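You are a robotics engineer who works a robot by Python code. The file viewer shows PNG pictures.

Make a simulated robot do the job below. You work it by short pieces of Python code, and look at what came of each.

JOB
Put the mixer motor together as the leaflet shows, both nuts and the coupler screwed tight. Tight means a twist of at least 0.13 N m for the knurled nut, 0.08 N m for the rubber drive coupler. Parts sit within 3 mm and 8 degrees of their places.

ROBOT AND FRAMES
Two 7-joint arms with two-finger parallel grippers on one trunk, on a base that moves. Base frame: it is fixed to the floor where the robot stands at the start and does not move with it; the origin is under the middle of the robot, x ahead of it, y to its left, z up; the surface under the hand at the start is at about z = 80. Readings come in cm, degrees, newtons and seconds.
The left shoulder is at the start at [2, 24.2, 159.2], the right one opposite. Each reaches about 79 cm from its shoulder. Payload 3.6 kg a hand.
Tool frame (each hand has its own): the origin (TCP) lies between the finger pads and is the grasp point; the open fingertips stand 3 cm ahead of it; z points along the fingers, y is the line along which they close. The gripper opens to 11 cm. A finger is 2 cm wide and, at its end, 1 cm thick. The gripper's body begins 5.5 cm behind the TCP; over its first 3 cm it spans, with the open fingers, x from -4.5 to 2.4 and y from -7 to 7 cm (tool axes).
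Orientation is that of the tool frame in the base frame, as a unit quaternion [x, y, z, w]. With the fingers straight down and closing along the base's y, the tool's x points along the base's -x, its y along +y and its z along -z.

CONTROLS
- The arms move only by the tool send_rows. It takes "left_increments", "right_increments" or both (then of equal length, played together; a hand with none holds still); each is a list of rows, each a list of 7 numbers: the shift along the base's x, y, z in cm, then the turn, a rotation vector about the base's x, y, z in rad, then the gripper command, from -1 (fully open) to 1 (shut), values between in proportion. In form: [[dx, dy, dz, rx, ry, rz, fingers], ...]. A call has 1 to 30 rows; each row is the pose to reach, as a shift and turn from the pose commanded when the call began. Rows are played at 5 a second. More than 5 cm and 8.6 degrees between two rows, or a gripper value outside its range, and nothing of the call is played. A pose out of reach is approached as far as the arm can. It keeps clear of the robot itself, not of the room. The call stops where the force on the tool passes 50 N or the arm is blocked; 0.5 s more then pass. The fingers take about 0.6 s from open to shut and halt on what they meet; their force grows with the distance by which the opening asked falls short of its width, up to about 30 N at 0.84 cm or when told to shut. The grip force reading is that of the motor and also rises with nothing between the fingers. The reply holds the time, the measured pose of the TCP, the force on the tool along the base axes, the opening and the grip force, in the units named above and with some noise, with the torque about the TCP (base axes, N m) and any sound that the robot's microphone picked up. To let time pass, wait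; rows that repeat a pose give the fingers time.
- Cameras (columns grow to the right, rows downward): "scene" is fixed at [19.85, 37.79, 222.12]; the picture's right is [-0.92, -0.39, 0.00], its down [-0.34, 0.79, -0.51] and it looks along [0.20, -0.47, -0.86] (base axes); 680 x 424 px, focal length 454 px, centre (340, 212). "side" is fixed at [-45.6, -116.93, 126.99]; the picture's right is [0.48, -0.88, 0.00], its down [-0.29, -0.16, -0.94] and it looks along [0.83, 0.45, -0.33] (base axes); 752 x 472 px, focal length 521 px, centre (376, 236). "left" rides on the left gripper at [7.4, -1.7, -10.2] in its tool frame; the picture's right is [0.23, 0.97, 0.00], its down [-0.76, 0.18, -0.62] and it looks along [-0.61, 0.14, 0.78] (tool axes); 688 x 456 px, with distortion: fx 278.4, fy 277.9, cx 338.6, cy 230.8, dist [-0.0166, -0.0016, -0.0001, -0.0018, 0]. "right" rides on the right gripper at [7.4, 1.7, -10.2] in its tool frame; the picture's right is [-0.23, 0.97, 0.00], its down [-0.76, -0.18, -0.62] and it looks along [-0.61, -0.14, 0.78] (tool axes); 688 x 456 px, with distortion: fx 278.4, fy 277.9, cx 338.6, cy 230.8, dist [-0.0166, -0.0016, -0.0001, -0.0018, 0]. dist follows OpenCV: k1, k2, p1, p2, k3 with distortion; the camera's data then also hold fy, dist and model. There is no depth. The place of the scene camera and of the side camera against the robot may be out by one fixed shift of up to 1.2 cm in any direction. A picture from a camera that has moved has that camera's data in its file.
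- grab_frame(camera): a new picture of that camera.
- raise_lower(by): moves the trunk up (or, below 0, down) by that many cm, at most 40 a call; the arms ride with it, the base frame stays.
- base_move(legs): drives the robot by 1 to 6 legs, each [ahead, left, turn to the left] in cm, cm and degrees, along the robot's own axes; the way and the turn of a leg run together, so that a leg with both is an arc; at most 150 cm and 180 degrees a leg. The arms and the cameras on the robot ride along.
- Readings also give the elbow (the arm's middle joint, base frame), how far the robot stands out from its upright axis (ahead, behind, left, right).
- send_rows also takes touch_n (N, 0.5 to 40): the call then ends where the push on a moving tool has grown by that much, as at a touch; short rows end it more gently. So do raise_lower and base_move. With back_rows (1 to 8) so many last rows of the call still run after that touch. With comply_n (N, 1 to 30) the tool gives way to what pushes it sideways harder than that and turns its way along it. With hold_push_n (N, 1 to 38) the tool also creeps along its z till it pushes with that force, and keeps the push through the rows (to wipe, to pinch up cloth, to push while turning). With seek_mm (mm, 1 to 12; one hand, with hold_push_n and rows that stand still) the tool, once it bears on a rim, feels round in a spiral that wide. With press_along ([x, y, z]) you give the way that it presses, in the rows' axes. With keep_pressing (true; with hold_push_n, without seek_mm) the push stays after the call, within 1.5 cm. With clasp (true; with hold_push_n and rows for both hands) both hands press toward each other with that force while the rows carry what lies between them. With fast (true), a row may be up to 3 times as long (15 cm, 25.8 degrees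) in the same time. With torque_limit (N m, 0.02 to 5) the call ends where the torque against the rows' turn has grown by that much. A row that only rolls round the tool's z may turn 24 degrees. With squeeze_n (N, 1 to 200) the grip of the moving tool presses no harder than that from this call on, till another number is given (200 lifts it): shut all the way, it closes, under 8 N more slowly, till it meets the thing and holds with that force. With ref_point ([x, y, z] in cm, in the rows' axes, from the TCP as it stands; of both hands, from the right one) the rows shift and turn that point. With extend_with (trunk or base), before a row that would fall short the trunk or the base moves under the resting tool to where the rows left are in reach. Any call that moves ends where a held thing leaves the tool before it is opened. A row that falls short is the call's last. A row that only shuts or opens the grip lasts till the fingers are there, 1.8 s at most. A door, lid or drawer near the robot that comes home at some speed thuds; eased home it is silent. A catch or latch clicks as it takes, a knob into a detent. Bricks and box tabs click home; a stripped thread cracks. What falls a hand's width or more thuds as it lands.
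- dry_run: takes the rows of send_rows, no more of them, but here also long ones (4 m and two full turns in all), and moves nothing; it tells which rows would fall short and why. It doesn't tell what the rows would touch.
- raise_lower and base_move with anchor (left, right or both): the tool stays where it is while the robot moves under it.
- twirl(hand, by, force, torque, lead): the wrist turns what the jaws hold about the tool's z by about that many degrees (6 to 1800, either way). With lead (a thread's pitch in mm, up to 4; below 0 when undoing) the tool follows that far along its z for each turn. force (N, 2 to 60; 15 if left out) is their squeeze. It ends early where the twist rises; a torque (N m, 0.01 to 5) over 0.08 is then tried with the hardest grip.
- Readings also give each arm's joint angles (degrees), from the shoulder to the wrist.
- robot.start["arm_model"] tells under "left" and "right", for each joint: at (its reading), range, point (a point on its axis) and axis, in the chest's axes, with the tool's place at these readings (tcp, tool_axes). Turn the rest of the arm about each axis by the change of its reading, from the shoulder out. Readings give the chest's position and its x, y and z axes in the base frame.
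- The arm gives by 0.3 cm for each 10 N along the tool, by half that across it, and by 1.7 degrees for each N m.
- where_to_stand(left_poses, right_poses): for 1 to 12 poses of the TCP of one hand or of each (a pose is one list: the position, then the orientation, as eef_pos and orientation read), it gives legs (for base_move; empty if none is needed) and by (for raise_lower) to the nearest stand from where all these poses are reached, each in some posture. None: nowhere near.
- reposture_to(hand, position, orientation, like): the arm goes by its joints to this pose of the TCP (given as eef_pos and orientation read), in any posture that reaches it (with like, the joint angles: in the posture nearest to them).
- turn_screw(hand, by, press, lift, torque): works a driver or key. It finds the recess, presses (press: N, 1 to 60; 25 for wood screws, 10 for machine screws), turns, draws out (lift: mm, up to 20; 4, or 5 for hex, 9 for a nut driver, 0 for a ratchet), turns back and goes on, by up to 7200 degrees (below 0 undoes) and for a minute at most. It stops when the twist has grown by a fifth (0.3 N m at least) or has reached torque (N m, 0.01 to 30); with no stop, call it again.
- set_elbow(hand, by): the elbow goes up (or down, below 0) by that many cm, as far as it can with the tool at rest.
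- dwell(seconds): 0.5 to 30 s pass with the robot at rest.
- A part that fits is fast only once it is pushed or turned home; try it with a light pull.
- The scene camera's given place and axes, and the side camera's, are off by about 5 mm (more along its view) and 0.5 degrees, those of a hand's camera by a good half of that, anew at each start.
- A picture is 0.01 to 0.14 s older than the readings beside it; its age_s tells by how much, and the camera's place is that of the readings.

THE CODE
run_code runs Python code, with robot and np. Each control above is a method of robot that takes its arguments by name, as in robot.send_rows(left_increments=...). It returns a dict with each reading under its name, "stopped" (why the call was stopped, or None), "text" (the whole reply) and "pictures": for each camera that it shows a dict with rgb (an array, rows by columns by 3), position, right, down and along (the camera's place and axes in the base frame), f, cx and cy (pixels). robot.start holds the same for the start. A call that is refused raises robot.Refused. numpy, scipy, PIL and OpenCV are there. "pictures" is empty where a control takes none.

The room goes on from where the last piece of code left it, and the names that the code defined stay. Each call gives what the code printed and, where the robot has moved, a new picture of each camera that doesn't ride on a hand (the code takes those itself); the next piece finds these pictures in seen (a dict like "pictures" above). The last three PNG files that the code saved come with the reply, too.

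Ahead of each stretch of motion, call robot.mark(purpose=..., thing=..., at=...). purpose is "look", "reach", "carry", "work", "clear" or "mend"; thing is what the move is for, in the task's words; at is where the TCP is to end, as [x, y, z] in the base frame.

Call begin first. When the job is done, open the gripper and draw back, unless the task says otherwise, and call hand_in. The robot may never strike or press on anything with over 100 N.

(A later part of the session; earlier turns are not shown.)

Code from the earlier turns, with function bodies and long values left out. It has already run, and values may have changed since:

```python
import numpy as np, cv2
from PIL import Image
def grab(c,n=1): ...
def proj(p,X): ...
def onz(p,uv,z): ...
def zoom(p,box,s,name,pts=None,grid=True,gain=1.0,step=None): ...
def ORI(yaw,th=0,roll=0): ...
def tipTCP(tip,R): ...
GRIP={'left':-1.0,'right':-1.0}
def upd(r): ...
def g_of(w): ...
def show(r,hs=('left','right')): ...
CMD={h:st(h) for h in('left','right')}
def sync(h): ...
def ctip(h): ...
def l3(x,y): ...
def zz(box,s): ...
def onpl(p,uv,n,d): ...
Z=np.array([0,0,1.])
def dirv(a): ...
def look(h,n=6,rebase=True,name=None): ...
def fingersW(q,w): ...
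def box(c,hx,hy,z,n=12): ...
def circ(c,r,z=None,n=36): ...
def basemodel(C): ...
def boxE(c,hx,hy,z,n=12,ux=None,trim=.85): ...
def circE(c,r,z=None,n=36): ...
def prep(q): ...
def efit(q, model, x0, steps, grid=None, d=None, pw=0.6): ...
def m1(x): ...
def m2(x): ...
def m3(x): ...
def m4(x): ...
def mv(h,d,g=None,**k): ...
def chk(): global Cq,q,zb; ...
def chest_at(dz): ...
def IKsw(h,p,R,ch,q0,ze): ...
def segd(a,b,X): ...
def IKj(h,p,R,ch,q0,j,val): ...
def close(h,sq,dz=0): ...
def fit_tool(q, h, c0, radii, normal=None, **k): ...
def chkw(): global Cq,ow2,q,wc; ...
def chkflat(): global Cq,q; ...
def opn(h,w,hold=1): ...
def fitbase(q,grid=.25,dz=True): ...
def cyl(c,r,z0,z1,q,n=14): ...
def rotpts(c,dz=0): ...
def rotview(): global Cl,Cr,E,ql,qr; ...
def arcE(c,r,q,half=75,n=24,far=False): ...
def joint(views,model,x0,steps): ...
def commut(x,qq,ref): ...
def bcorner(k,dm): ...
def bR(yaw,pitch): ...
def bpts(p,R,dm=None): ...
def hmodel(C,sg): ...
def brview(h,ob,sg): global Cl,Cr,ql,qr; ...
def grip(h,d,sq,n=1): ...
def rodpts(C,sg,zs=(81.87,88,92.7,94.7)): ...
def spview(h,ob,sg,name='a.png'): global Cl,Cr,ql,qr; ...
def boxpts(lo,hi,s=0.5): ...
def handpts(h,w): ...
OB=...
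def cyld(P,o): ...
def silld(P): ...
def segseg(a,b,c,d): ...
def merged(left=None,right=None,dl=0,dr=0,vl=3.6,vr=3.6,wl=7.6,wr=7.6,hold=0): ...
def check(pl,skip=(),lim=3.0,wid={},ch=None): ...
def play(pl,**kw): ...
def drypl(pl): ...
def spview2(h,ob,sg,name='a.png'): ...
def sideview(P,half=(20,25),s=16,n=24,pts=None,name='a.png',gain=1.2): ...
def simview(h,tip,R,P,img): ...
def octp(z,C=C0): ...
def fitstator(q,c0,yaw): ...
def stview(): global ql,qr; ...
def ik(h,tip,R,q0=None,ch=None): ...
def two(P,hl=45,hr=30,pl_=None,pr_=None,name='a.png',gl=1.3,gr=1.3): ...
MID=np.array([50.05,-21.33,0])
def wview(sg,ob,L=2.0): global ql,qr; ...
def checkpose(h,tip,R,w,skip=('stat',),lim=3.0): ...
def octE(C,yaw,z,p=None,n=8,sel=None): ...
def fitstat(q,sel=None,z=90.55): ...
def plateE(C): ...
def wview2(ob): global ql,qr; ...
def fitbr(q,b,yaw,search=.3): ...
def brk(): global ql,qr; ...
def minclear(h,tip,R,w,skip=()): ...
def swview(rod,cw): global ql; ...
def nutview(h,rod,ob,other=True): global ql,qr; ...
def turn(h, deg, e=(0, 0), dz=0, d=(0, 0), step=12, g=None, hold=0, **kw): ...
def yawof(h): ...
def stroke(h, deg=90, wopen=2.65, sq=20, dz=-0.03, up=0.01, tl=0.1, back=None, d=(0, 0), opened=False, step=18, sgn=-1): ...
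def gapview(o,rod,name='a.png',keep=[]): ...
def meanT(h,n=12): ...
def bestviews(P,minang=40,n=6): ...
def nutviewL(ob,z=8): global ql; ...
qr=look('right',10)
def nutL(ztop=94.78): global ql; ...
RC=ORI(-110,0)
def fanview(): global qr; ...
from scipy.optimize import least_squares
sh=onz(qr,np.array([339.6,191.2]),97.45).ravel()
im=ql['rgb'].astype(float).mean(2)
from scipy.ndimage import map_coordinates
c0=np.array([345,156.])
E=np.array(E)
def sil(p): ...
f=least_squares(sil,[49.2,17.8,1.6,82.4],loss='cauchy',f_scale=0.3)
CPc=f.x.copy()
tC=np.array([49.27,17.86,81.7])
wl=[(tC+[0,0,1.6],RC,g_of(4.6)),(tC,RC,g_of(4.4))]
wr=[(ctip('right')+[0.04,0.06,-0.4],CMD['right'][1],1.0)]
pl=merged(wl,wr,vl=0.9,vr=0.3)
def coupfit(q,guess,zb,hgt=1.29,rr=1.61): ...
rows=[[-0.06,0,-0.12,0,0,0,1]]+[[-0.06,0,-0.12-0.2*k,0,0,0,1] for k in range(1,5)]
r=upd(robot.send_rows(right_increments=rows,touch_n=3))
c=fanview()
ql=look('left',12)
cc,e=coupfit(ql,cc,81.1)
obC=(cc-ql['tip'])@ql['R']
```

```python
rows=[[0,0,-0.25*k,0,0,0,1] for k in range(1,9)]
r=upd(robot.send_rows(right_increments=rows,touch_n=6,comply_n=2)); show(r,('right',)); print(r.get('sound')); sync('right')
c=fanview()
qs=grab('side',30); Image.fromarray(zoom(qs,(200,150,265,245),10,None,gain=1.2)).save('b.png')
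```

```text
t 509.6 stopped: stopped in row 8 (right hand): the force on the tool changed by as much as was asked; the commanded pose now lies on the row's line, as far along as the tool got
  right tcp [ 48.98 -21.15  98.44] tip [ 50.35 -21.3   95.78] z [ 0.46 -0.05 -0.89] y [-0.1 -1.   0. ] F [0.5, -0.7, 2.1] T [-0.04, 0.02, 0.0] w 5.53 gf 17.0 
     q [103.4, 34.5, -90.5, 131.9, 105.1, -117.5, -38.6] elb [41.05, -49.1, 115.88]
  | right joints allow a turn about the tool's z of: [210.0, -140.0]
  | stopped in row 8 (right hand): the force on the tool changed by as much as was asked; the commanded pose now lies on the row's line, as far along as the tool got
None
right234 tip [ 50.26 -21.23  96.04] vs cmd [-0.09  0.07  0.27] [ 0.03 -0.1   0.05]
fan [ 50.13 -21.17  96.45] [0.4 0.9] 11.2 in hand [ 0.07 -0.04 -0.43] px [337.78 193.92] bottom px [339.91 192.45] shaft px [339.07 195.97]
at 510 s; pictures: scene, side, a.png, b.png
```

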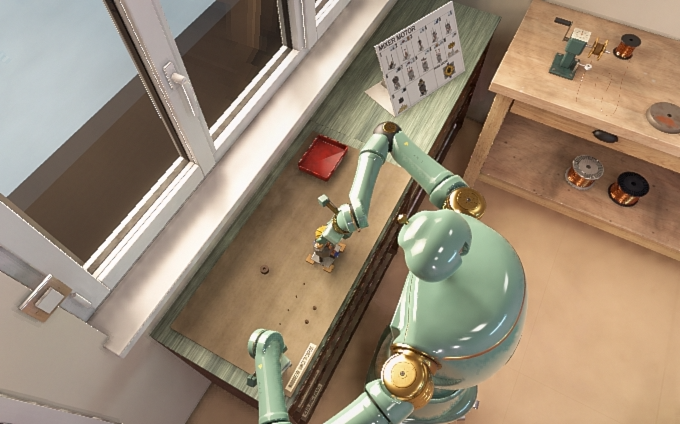

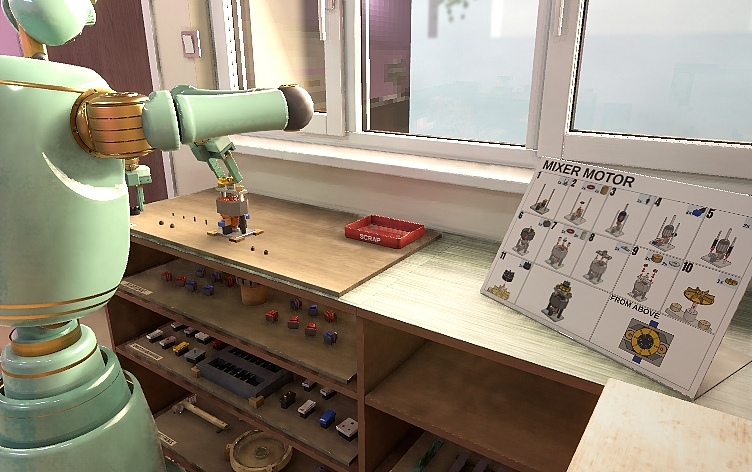

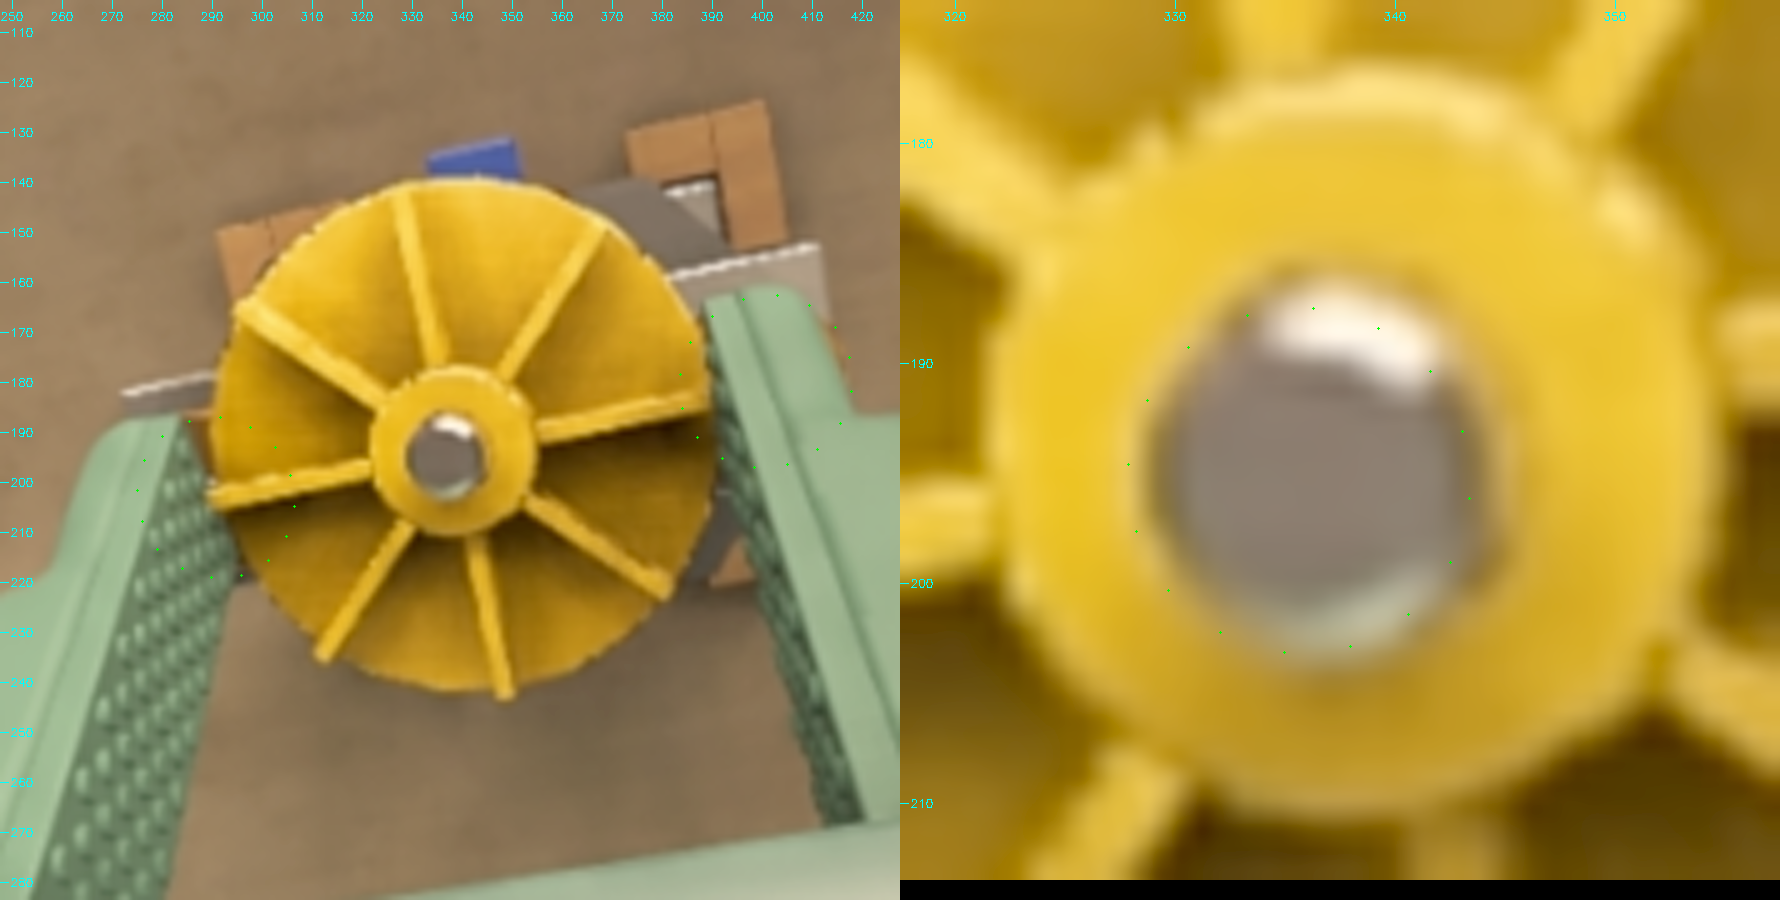

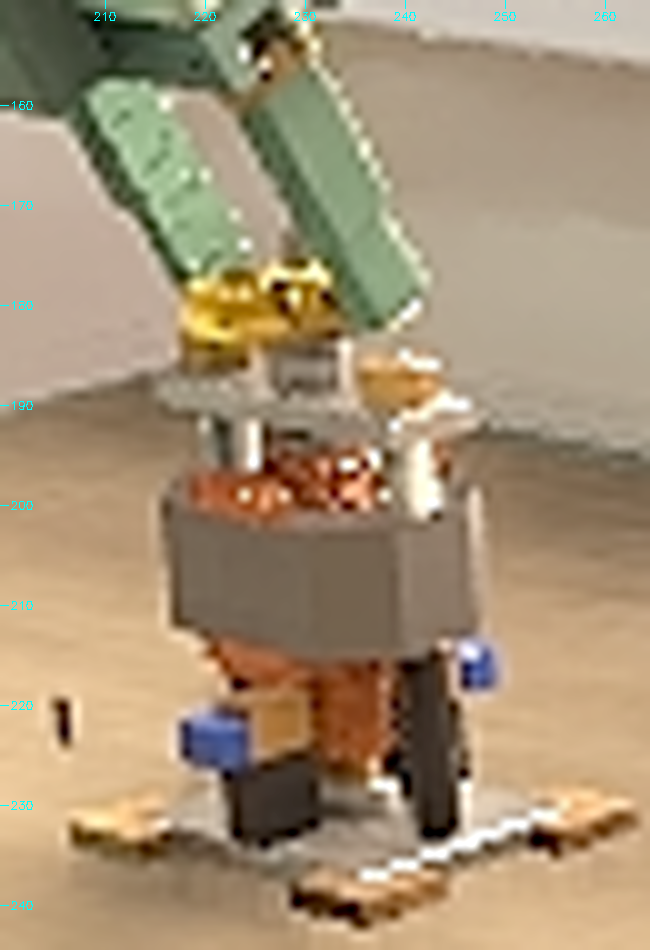

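```python
OB['fan']=(MID[:2].copy(),2.87,96.25); OB.pop('coupler',None)
for yaw,th in [(60,45),(70,45),(85,45),(85,55),(100,45),(85,70),(70,70),(85,85),(70,85)]:
    tip=np.r_[MID[:2]-(7.5 if th<60 else -0.5)*dirv(yaw)[:2],95.5]
    print(yaw,th,ik('right',tip,ORI(yaw,th)))
for yaw in (-5,-95,-185,-275,-310):
    print(yaw,ik('left',np.r_[MID[:2],97.5],ORI(yaw,0)))
print([ (j['range']) for j in robot.start['arm_model']['right']['joints']] if 'joints' in robot.start['arm_model']['right'] else robot.start['arm_model']['right'])
```

```text
60 45 (array([ 92.,  81., -90., 140.,  97., -48.,  11.]), np.float64(0.0), array([ 21., -64., 113.]))
70 45 (array([ 92.,  79., -89., 131., 116., -51., -12.]), np.float64(0.0), array([ 22., -64., 113.]))
85 45 (array([ 89.,  72., -83., 118., 136., -65., -33.]), np.float64(0.0), array([ 26., -63., 112.]))
85 55 (array([ 83.,  75., -82., 115., 146., -58., -50.]), np.float64(0.0), array([ 24., -63., 112.]))
100 45 (array([ 86.,  63., -77., 104., 148., -83., -43.]), np.float64(0.0), array([ 30., -60., 111.]))
85 70 (array([ 62.,  64., -65., 115., 145., -47., -57.]), np.float64(0.0), array([ 27., -61., 105.]))
70 70 (array([ 67.,  70., -76., 127., 122., -21., -44.]), np.float64(0.0), array([ 25., -62., 108.]))
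85 85 (array([ 34.,  54., -37., 109., 152., -56., -66.]), np.float64(0.0), array([ 24., -58.,  97.]))
70 85 (array([ 11.,  33.,  -6., 121., 118., -62., -40.]), np.float64(0.0), array([ 17., -51.,  88.]))
-5 (array([ 121.,  -10., -106.,   75.,  143.,  -93.,  102.]), np.float64(0.0), array([ 42.,   6., 124.]))
-95 (array([ 110.,   -9.,  -92.,   75.,  134., -109.,   23.]), np.float64(0.0), array([ 44.,   7., 119.]))
-185 (array([ 100.,   -9.,  -80.,   75.,  130., -124.,  -58.]), np.float64(0.0), array([ 44.,   7., 115.]))
-275 (array([  89.,  -13.,  -66.,   75.,  129., -146., -135.]), np.float64(0.0), array([ 43.,   5., 110.]))
-310 (array([ 130.,  -14., -117.,   75.,  153.,  -82.,  147.]), np.float64(0.0), array([ 40.,   4., 128.]))
{'at': [6.16, -4.72, 17.9, 95.35, 130.39, 123.93, 118.28], 'range': [[-66.0, 170.0], [-23.0, 147.0], [-147.0, 147.0], [2.0, 144.0], [-164.0, 164.0], [-164.0, 164.0], [-172.0, 172.0]], 'point': [[1.96, -17.36, 0.03], [1.96, -24.16, 0.03], [2.97, -23.39, -9.25], [8.07, -22.49, -30.66], [17.26, -25.21, -31.96], [35.56, -31.34, -28.64], [35.57, -31.33, -34.14]], 'axis': [[0.0, -1.0, 0.0001], [-0.9942, 0.0, -0.1075], [0.1072, 0.0822, -0.9908], [-0.2972, -0.9484, -0.1108], [0.9346, -0.3127, 0.1693], [0.763, 0.4108, -0.4991], [0.0012, 0.0005, -1.0]], 'slides': [False, False, False, False, False, False, False], 'tcp': [35.58, -31.33, -47.64], 'tool_axes': [[-1.0, -0.0003, -0.0012], [-0.0003, 1.0, 0.0005], [0.0012, 0.0005, -1.0]]}
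at 510 s; pictures: none, as the robot has not moved
```

```python
RV=ORI(80,45); tV=np.r_[MID[:2]-7.5*dirv(80)[:2],95.0]
RCp=ORI(-10,0); hovC=np.r_[MID[:2]+[0.03,0.04],98.3]-RCp@obC
tr=ctip('right'); Rr=CMD['right'][1]; tl=ctip('left')
CMD0=dict(CMD); G0_=dict(GRIP); GRIP['right']=g_of(6.6)
wr=[(tr+[-0.3,0,1.5],Rr,g_of(6.6)),(tr+[-0.8,-1.5,3.8],ORI(165,-22),g_of(6.6)),(np.array([49,-28.5,99.]),ORI(125,5),g_of(6.8)),(tV,RV,g_of(7.0))]
wl=[(tl+[0,0,2.5],CMD['left'][1],1.0),(np.array([49.5,6,95.]),ORI(-80,0),1.0),(np.array([50,-12,102.]),ORI(-25,0),1.0),(hovC+[0,0.3,1.8],RCp,1.0),(hovC,RCp,1.0)]
pl=merged(wl,wr,vl=3.4,vr=3.0,dl=2); check(pl,lim=1.5,wid={'left':3.2},skip=()); drypl(pl)
GRIP.update(G0_)
```

```text
20 rows; arm axes [15.4 19. ] hands [ 6.1 19. ] {('right', 'finger', 'rodL'): (1.42, 0), ('right', 'finger', 'rodR'): (1.49, 0), ('right', 'finger', 'fan'): (0.52, 0)} end q {'left': array([ 122.,  -10., -104.,   74.,  145.,  -95.,   98.]), 'right': array([ 90.,  75., -85., 122., 130., -59., -28.])}
every row is in reach
at 510 s; pictures: scene, side
```

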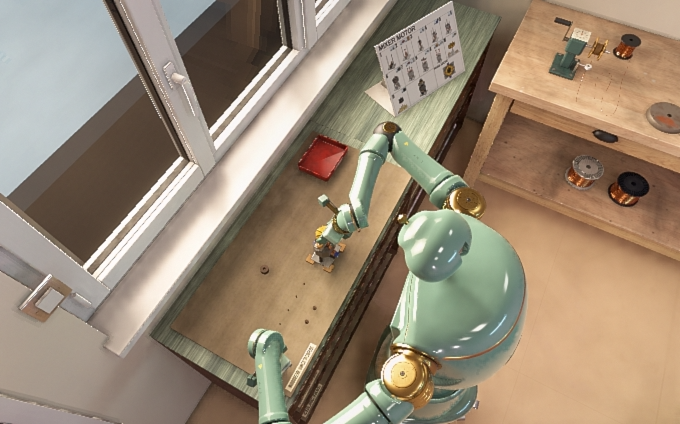

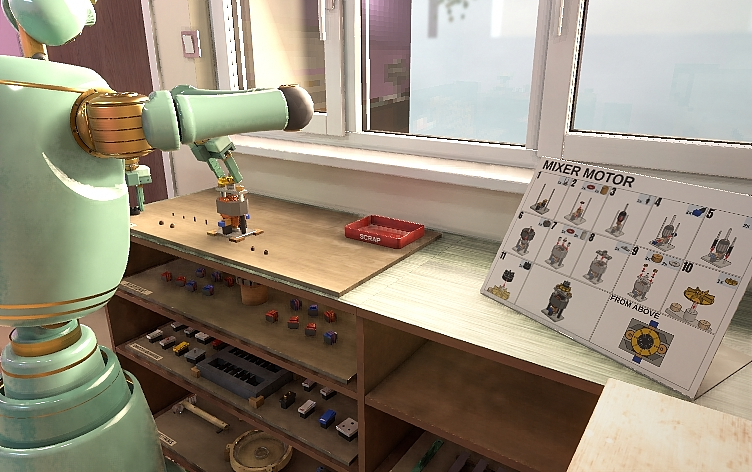

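```python
robot.mark(purpose='clear',thing='fan (seated on the shaft)',at=list(np.round(tipTCP(tV,RV),1)))
r=opn('right',6.6,hold=0)
robot.mark(purpose='carry',thing='rubber drive coupler (onto the shaft)',at=list(np.round(tipTCP(hovC,RCp),1)))
r=play(pl)
ql=look('left',14); qr=look('right',14)
cb=ql['tip']+ql['R']@obC; print('coupler bottom',cb)
A=zoom(ql,(247,90,427,270),5,None,gain=1.3,pts=proj(ql,np.r_[circ(cb,1.61,cb[2],24)[:,:3],circ(MID,2.87,95.4,36)[:,:3]]))
u=proj(qr,np.r_[MID[:2],96.5])[0].round().astype(int); print(u)
B=zoom(qr,(u[0]-60,u[1]-60,u[0]+60,u[1]+60),7,None,gain=1.3,pts=proj(qr,np.r_[circ(cb,1.61,cb[2],24)[:,:3],circ(MID,.39,97.45,12)[:,:3]]))
B=np.pad(B,((0,900-B.shape[0]),(0,0),(0,0)))
Image.fromarray(np.concatenate([A,B],1)).save('a.png'); Image.fromarray(qr['rgb'].astype(np.uint8)).resize((1376,912),Image.LANCZOS).save('b.png')
```

```text
t 514.6 stopped: None
  left tcp [ 50.18 -21.37 102.09] tip [ 50.17 -21.35  99.09] z [-0.    0.01 -1.  ] y [0.17 0.99 0.01] F [-0.4, 1.3, -1.4] T [0.01, 0.01, -0.01] w 3.22 gf 17.8 
     q [122.5, -10.6, -104.4, 72.9, 145.5, -96.1, 97.5] elb [41.7, 5.85, 124.81]
  right tcp [ 48.33 -30.83  96.8 ] tip [ 48.71 -28.73  94.69] z [ 0.13  0.7  -0.7 ] y [-0.98  0.18  0.  ] F [0.2, 0.7, 0.8] T [-0.01, -0.01, -0.01] w 7.0 gf 0.0 
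     q [87.7, 75.1, -83.4, 122.4, 129.2, -59.0, -28.2] elb [24.64, -63.54, 112.52]
  | left joints allow a turn about the tool's z of: [310.0, -90.0]
  | right joints allow a turn about the tool's z of: [210.0, -150.0]
  err left [ 0.17 -0.06  0.04] [0.36 0.2  0.13]
  err right [-0.05 -0.02 -0.32] [ 0.26 -0.02 -0.19]
left235 tip [ 50.2  -21.27  99.07] vs cmd [0.19 0.04 0.02] [0.29 0.23 0.24]
right236 tip [ 48.67 -28.64  94.86] vs cmd [-0.08  0.07 -0.14] [-0.04  0.05 -0.16]
coupler bottom [ 50.27 -21.25  98.32]
[357 233]
at 515 s; pictures: scene, side, a.png, b.png
```

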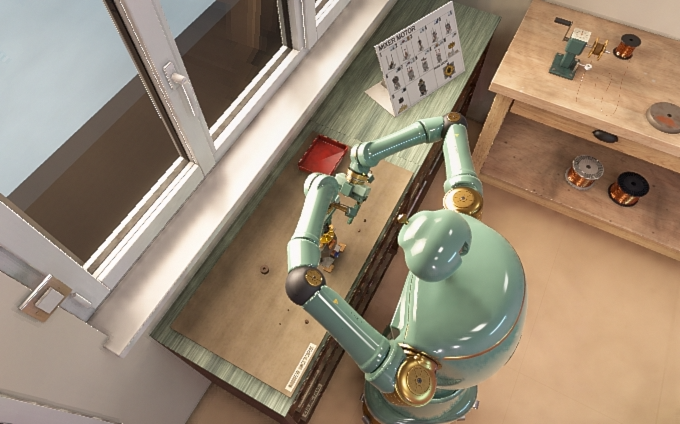

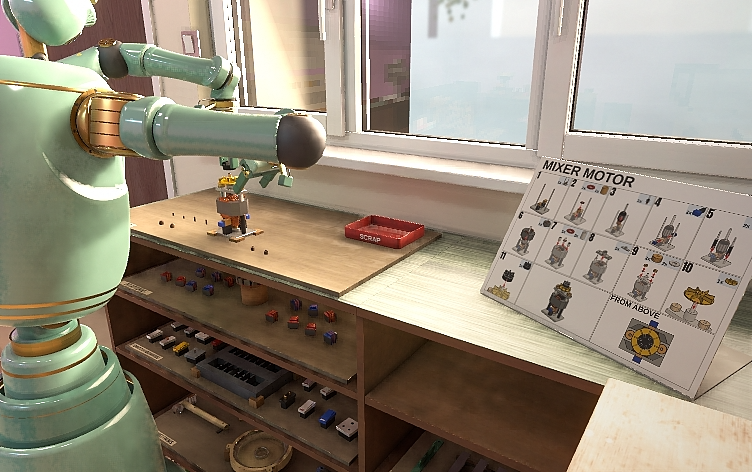

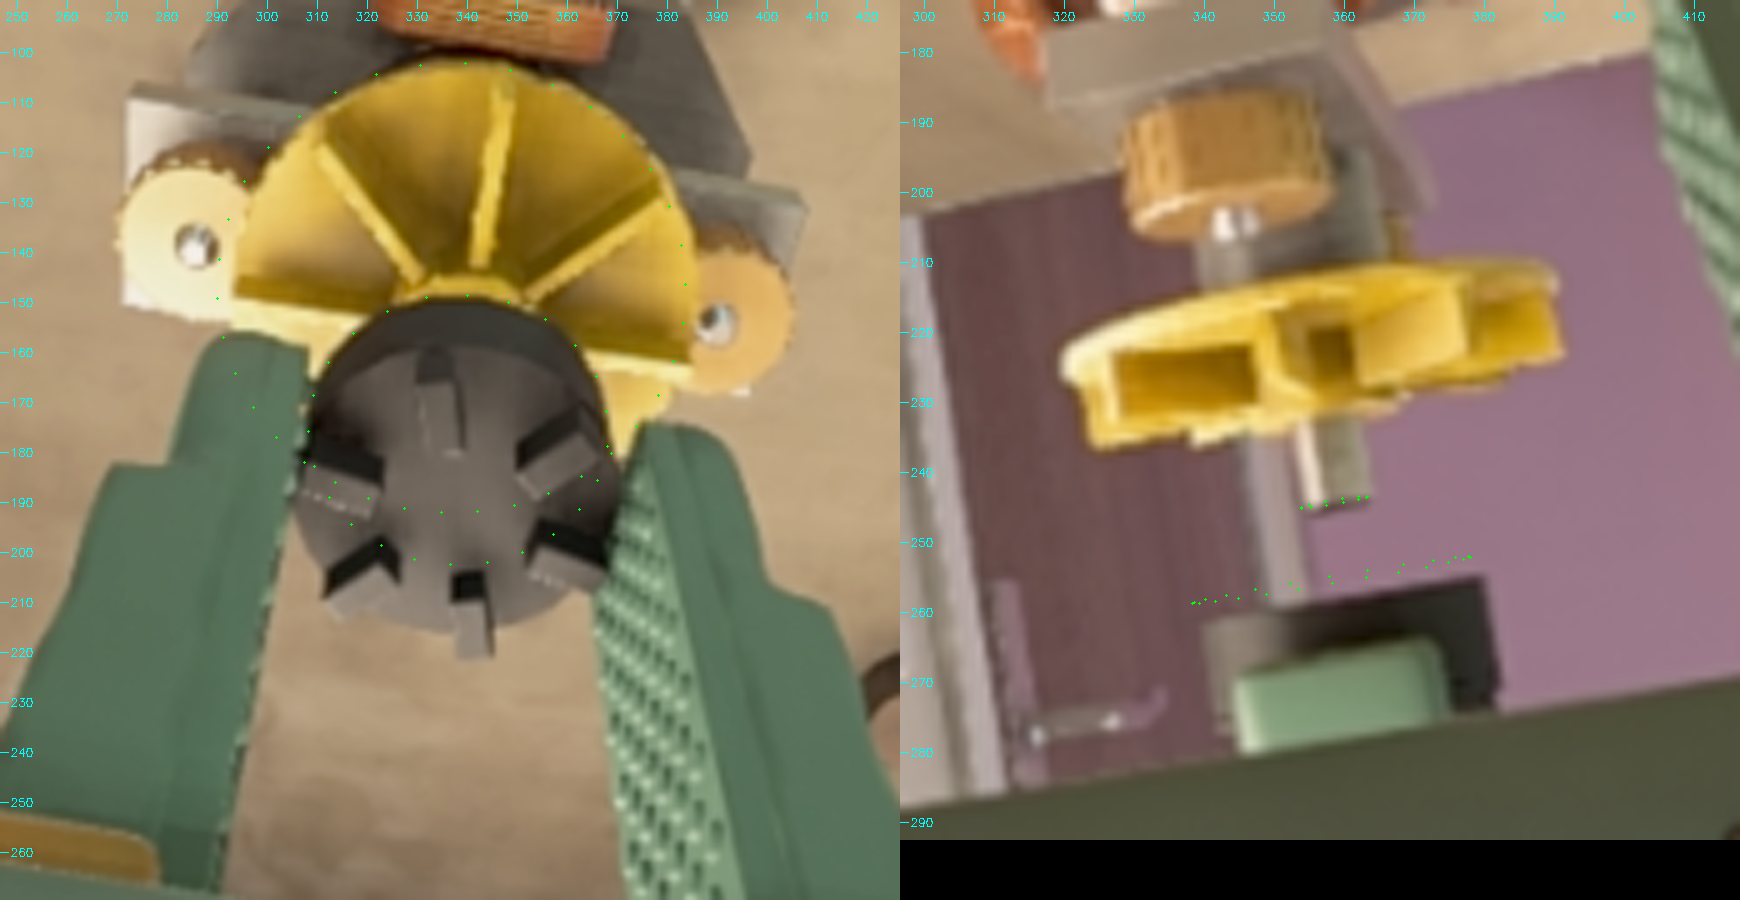

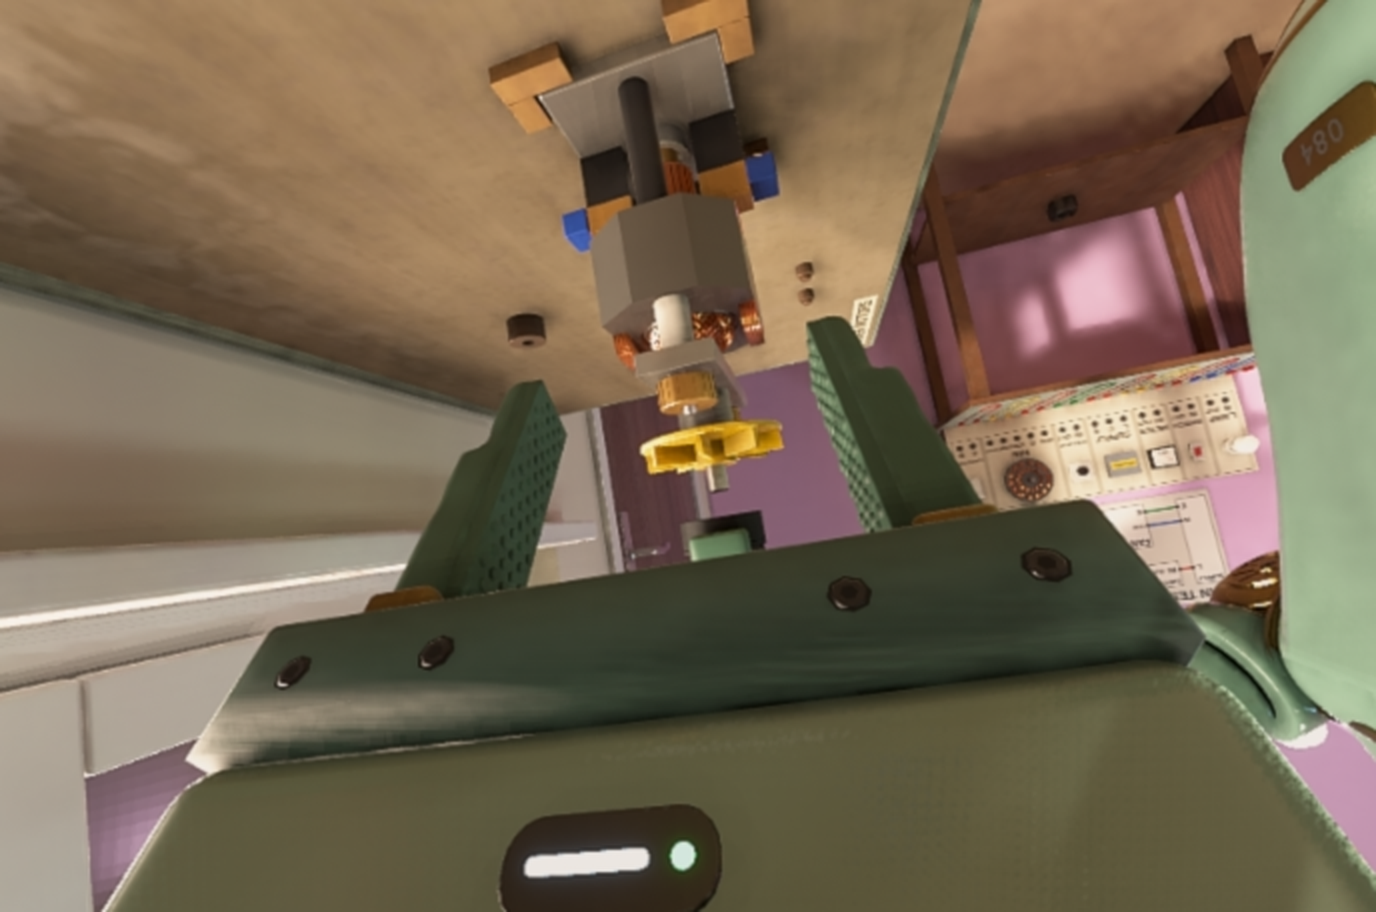

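```python
def edgefit(q,cen,rr,z,angs,pol=1,chan=None,span=5):
    im=q['rgb'].astype(float); im=im.mean(2) if chan is None else im@np.array(chan,float)
    E=[]
    for a in np.radians(angs):
        d=np.array([np.cos(a),np.sin(a),0]); p=np.r_[cen[:2],z]+rr*d; u0=proj(q,p)[0]; n=proj(q,p+0.1*d)[0]-u0; n/=np.linalg.norm(n)
        t=np.arange(-span,span,.1); v=map_coordinates(im,[u0[1]+t*n[1],u0[0]+t*n[0]],order=3); g=np.gradient(v)*pol; k=np.argmax(g); E.append(onz(q,u0+t[k]*n,z).ravel()[:2])
    E=np.array(E); f=least_squares(lambda p:np.linalg.norm(E-p[:2],axis=1)-p[2],[cen[0],cen[1],rr],loss='cauchy',f_scale=0.03); return f.x,np.median(abs(f.fun))
def raymeet(q,u,n,p0):
    # where pixel u meets the upright plane through p0 with normal n
    a=np.array(q['position'],float); b=onz(q,np.array(u,float),a[2]-1).ravel() if False else None
    from scipy.optimize import least_squares as ls
    t=np.cross([0,0,1.],n)
    f=ls(lambda s:proj(q,p0+s[0]*t+s[1]*Z)[0]-np.array(u,float),[0,0]); return p0+f.x[0]*t+f.x[1]*Z
def sidefit(q,zb):
    p0=np.r_[MID[:2],97.]; n=p0-np.array(q['position']); n[2]=0; n/=np.linalg.norm(n); t=np.cross([0,0,1.],n)
    im=q['rgb'].astype(float)
    def prof(z,half):
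        s=np.arange(-half,half,.01); P=p0+s[:,None]*t; P[:,2]=z; u=proj(q,P); return s,np.stack([map_coordinates(im[...,k],[u[:,1],u[:,0]],order=3) for k in range(3)],1)
    def edge(z0,z1,c,w=0.3):
        G=0
        for z in np.linspace(z0,z1,6):
            s,v=prof(z,3.3); G=G+np.linalg.norm(np.gradient(v,axis=0),axis=1)
        m=abs(s-c)<w; return s[m][np.argmax(G[m])]
    fl,fr=edge(95.33,95.45,-2.87),edge(95.33,95.45,2.87); sl,sr=edge(96.6,97.0,-0.39,.15),edge(96.6,97.0,0.39,.15); cl,cr=edge(zb+0.15,zb+0.55,-1.61),edge(zb+0.15,zb+0.55,1.61)
    print('t',t,'fan',round((fl+fr)/2,3),round(fr-fl,2),'shaft',round((sl+sr)/2,3),round(sr-sl,2),'coupler',round((cl+cr)/2,3),round(cr-cl,2))
    return t
def rect(q,z0=92.8,z1=99.8,half=3.5,S=120):
    p0=np.r_[MID[:2],97.]; n=p0-np.array(q['position']); n[2]=0; n/=np.linalg.norm(n); t=np.cross([0,0,1.],n)
    s,z=np.meshgrid(np.arange(half,-half,-1/S),np.arange(z1,z0,-1/S)); P=p0+s.reshape(-1,1)*t; P[:,2]=z.ravel(); u=proj(q,P)
    im=q['rgb'].astype(float); o=np.stack([map_coordinates(im[...,k],[u[:,1],u[:,0]],order=3).reshape(s.shape) for k in range(3)],2)
    o=np.clip(o*1.25,0,255).astype(np.uint8).copy()
    import cv2
    for zz in np.arange(np.ceil(z0*2)/2,z1,.5):
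        y=int((z1-zz)*S); cv2.line(o,(0,y),(25,y),(0,255,255),1); cv2.putText(o,'%.1f'%zz,(28,y+4),0,.45,(0,255,255),1)
    for k in range(0,o.shape[0],12): o[k,o.shape[1]//2]=(0,255,0)
    return o
def coupcheck():
    cb=ql['tip']+ql['R']@obC
    f,e=edgefit(ql,MID,2.87,95.35,np.arange(110,236,4),pol=-1,chan=[.5,.5,-1]); print('fan rim (left cam)',f,e,'coupler',cb,'coupler-fan',cb[:2]-f[:2])
    sidefit(qr,cb[2]+0.2)
coupcheck()
rp=[onz(ql,np.array(u),94.85).ravel() for u in[(286,139.),(389.5,154.3)]]; print(rp,(rp[0]+rp[1])/2)
Image.fromarray(rect(qr)).save('a.png')
```

```text
fan rim (left cam) [ 50.07 -21.17   2.88] 0.009871967686826189 coupler [ 50.27 -21.25  98.32] coupler-fan [ 0.2  -0.07]
t [-0.97  0.26  0.  ] fan 0.055 5.79 shaft 0.015 0.63 coupler -0.105 3.25
[array([ 49.63, -24.5 ,  94.85]), array([ 50.26, -17.94,  94.85])] [ 49.94 -21.22  94.85]
at 515 s; pictures: a.png
```

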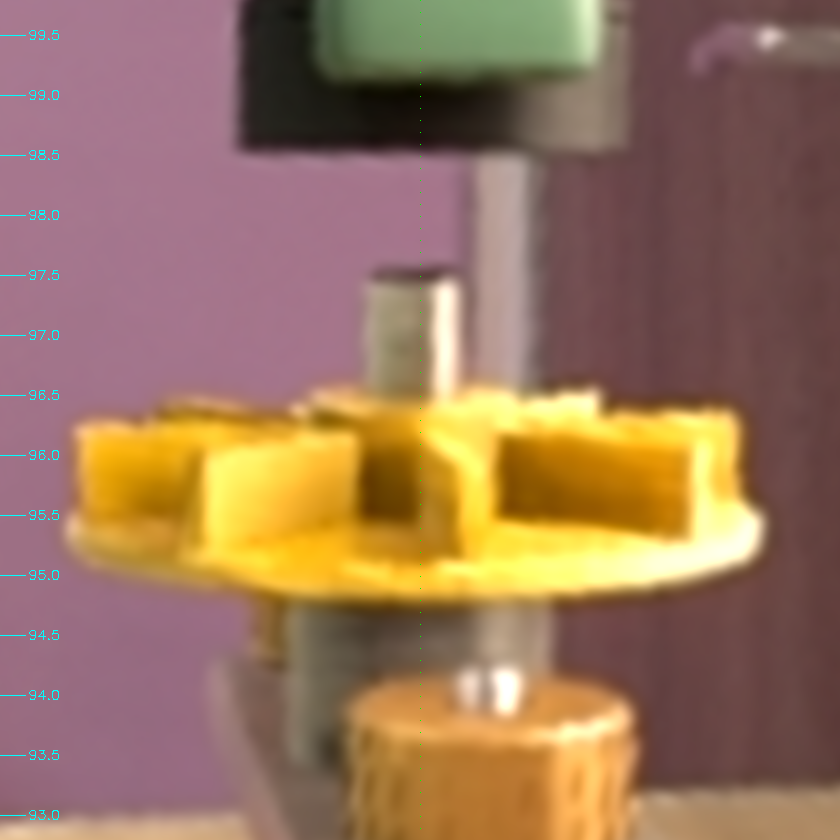

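```python
r=mv('left',[-0.13,0.05,-0.62],v=0.5)
ql=look('left',14); qr=look('right',14); coupcheck(); Image.fromarray(rect(qr)).save('a.png')
```

```text
t 515.5 stopped: None
  left tcp [ 50.05 -21.44 101.38] tip [ 50.04 -21.42  98.38] z [-0.    0.01 -1.  ] y [0.17 0.98 0.01] F [-0.1, 0.4, -0.4] T [-0.02, 0.01, -0.01] w 3.22 gf 17.6 
     q [121.9, -10.6, -104.7, 73.8, 144.5, -95.1, 97.7] elb [41.9, 5.87, 124.74]
  | left joints allow a turn about the tool's z of: [310.0, -90.0]
  err left [-0.02 -0.22 -0.07] [ 0.27  0.13 -0.06]
left237 tip [ 49.94 -21.33  98.4 ] vs cmd [-0.13 -0.11 -0.05] [0.27 0.08 0.07]
right238 tip [ 48.67 -28.64  94.87] vs cmd [-0.  0.  0.] [-0.05  0.02 -0.06]
fan rim (left cam) [ 50.06 -21.19   2.86] 0.009733744218152207 coupler [ 50.01 -21.31  97.65] coupler-fan [-0.04 -0.11]
t [-0.97  0.26  0.  ] fan 0.06 5.8 shaft 0.015 0.65 coupler 0.13 3.28
at 516 s; pictures: scene, side, a.png
```

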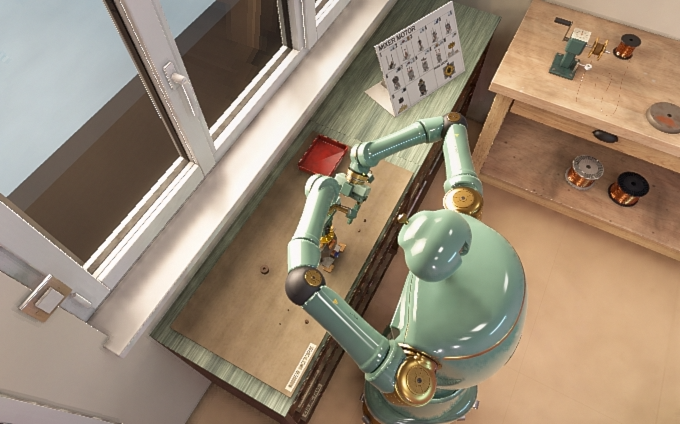

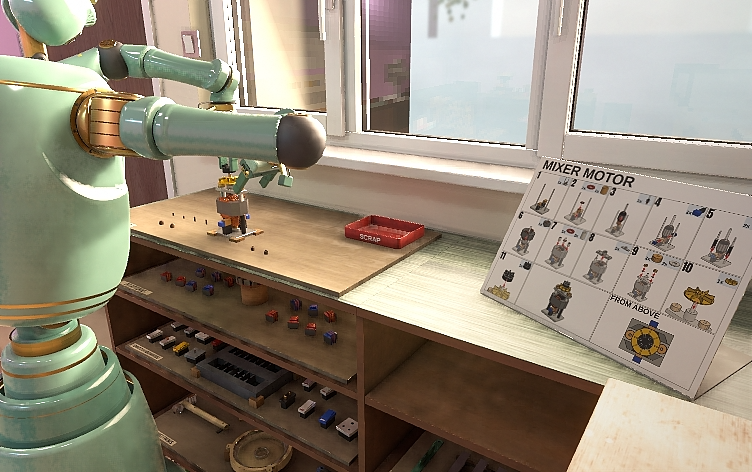

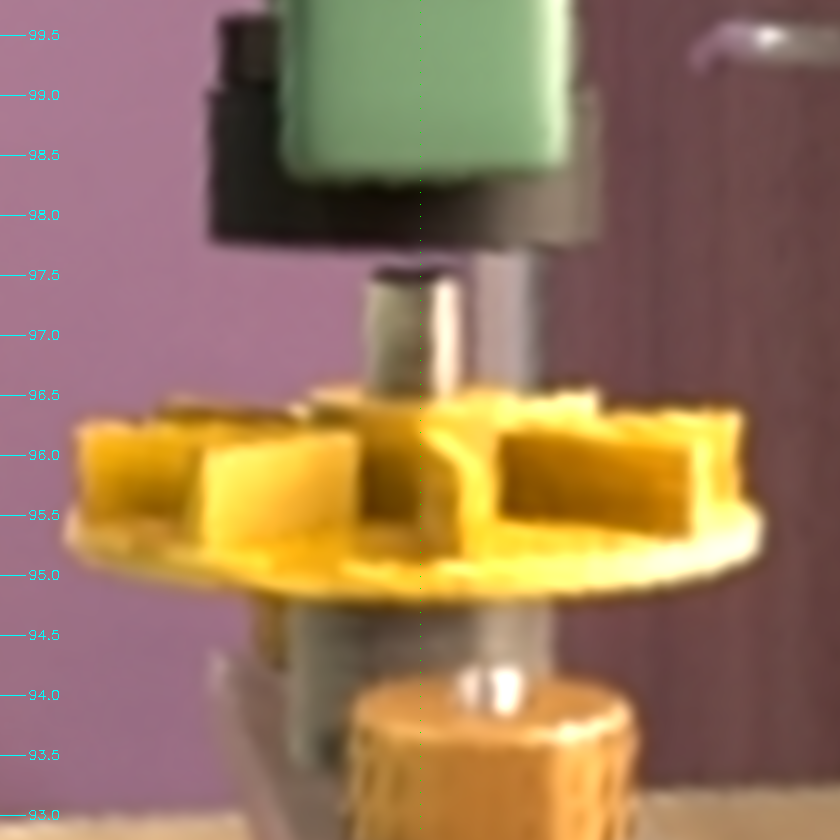

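```python
rows=[[0.06,0.08,-0.05,0,0,0,1]]+[[0.06,0.08,-0.05-0.18*k,0,0,0,1] for k in range(1,7)]
r=upd(robot.send_rows(left_increments=rows,touch_n=3)); show(r,('left',)); sync('left')
ql=look('left',14); qr=look('right',14); coupcheck(); Image.fromarray(rect(qr)).save('a.png')
```

```text
t 517.5 stopped: stopped in row 7 (left hand): the force on the tool changed by as much as was asked; the commanded pose now lies on the row's line, as far along as the tool got
  left tcp [ 50.09 -21.3  100.45] tip [ 50.09 -21.28  97.45] z [-0.    0.01 -1.  ] y [0.17 0.98 0.01] F [1.5, -1.6, -0.1] T [-0.03, -0.04, 0.02] w 3.22 gf 17.8 
     q [121.0, -10.3, -105.2, 74.5, 142.9, -93.9, 97.6] elb [42.23, 6.18, 124.17]
  | left joints allow a turn about the tool's z of: [310.0, -90.0]
  | stopped in row 7 (left hand): the force on the tool changed by as much as was asked; the commanded pose now lies on the row's line, as far along as the tool got
left239 tip [ 50.27 -21.11  97.41] vs cmd [ 0.18  0.17 -0.04] [-0.1  -0.18  0.09]
right240 tip [ 48.7  -28.65  94.85] vs cmd [ 0.03 -0.01 -0.02] [-0.03  0.04 -0.04]
fan rim (left cam) [ 50.26 -21.15   2.89] 0.0056969791474519305 coupler [ 50.34 -21.1   96.66] coupler-fan [0.08 0.06]
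t [-0.97  0.26  0.  ] fan -0.025 5.67 shaft 0.085 0.65 coupler 0.05 3.26
at 517 s; pictures: scene, side, a.png
```

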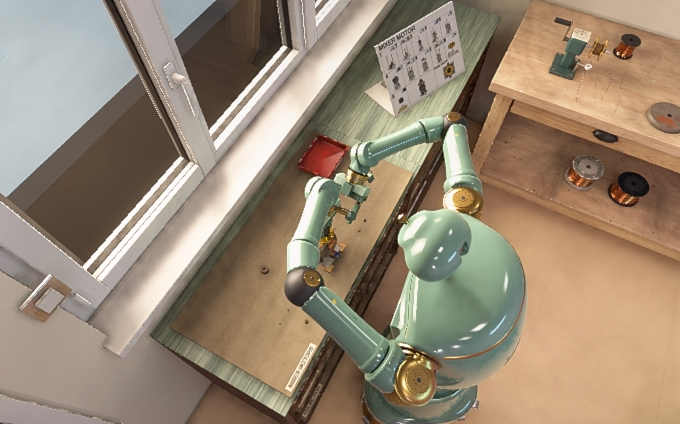

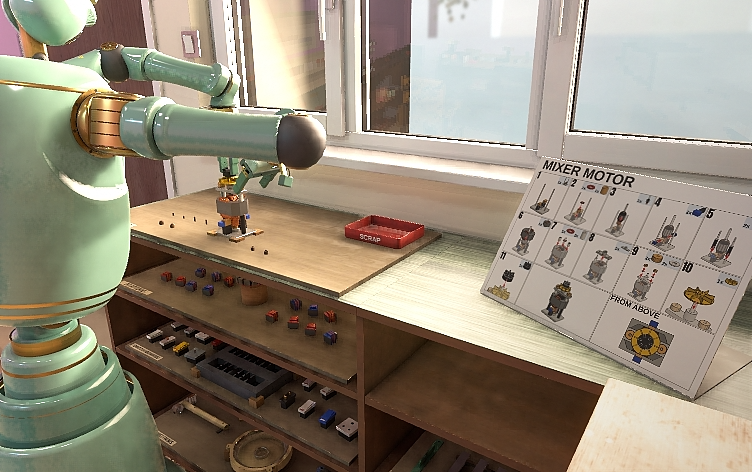

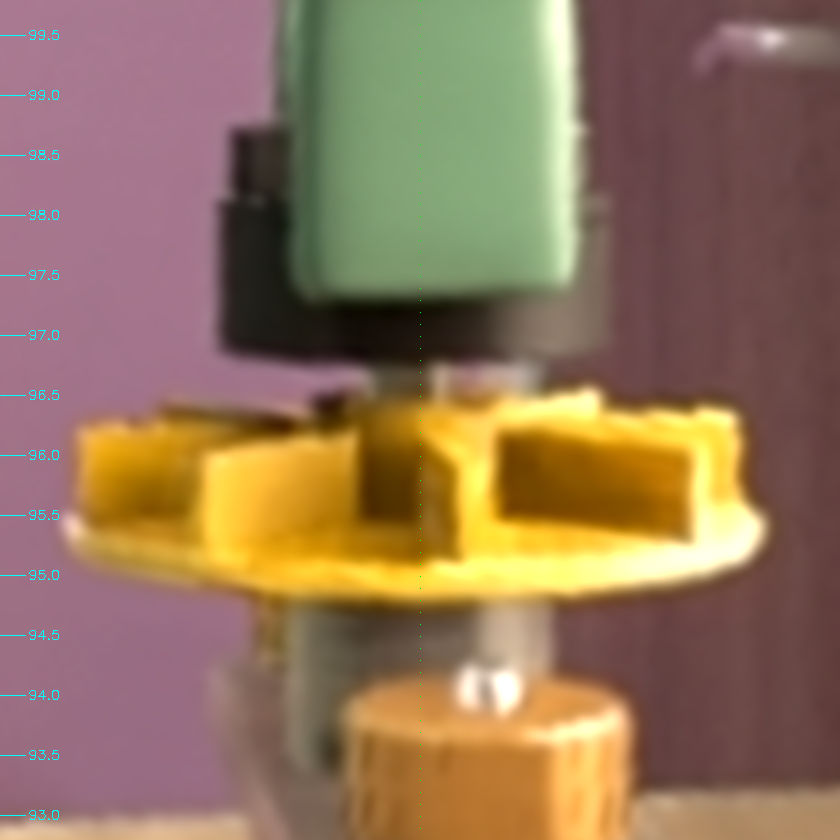

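```python
for yaw in (20,-10,-60,-100,-145,-190,-235,-275,-300):
    print(yaw,end=' '); checkpose('left',np.r_[MID[:2],97.2],ORI(yaw,0),4.0,lim=0.5)
def rotview(q): return zoom(q,(290,40,400,260),5,None,gain=1.6)
R0v=rotview(qr); S0=rect(qr)
robot.mark(purpose='work',thing='rubber drive coupler (screw it onto the shaft)',at=[50.1,-21.25,100.4])
r=turn('left',-100,e=(-0.03,0.0),dz=-0.06,step=15,hold=1,torque_limit=0.1)
ql=look('left',10); qr=look('right',14); R1v=rotview(qr); S1=rect(qr)
Image.fromarray(np.concatenate([R0v,R1v],1)).save('a.png'); Image.fromarray(np.concatenate([S0,S1],1)).save('b.png')
```

```text
20 {} hands 4.0 (array([ 126.,  -12., -112.,   74.,  147.,  -87.,  122.]), np.float64(0.0), array([ 41.,   5., 126.]))
-10 {} hands 4.1 (array([ 120.,  -10., -105.,   74.,  142.,  -93.,   97.]), np.float64(0.0), array([ 42.,   6., 124.]))
-60 {} hands 3.8 (array([ 113.,   -9.,  -96.,   74.,  136., -104.,   55.]), np.float64(0.0), array([ 43.,   7., 120.]))
-100 {} hands 6.0 (array([ 107.,   -9.,  -88.,   74.,  133., -113.,   20.]), np.float64(0.0), array([ 44.,   7., 118.]))
-145 {} hands 3.7 (array([  99.,   -9.,  -79.,   74.,  129., -125.,  -18.]), np.float64(0.0), array([ 44.,   7., 114.]))
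-190 {} hands 4.1 (array([ 137.,    3., -146.,  120.,  163.,   14.,  171.]), np.float64(26.55), array([ 40.,  14., 131.]))
-235 {} hands 4.2 (array([ 144.,  -11., -141.,   97.,  163.,  -32.,  171.]), np.float64(13.77), array([ 37.,   7., 134.]))
-275 {} hands 4.3 (array([ 137.,  -18., -127.,   76.,  163.,  -72.,  171.]), np.float64(0.63), array([ 38.,   3., 130.]))
-300 {} hands 3.7 (array([ 133.,  -15., -121.,   74.,  157.,  -78.,  153.]), np.float64(0.0), array([ 39.,   4., 129.]))
t 519.2 stopped: None
  left tcp [ 50.07 -21.27 100.44] tip [ 50.1  -21.28  97.44] z [ 0.01 -0.   -1.  ] y [ 0.94 -0.34  0.01] F [1.6, -1.9, -1.7] T [-0.01, -0.05, 0.02] w 3.22 gf 17.4 
     q [105.1, -8.5, -85.6, 75.4, 131.5, -116.2, 12.5] elb [43.55, 7.02, 116.89]
  | left joints allow a turn about the tool's z of: [210.0, -190.0]
  err left [-0.22 -0.18  0.09] [-0.09 -0.31 -0.15]
left241 tip [ 50.07 -21.19  97.5 ] vs cmd [-0.24 -0.09  0.14] [ 0.08 -0.23 -0.21]
right242 tip [ 48.71 -28.65  94.85] vs cmd [ 0.01 -0.   -0.  ] [-0.02  0.04 -0.03]
at 519 s; pictures: scene, side, a.png, b.png
```

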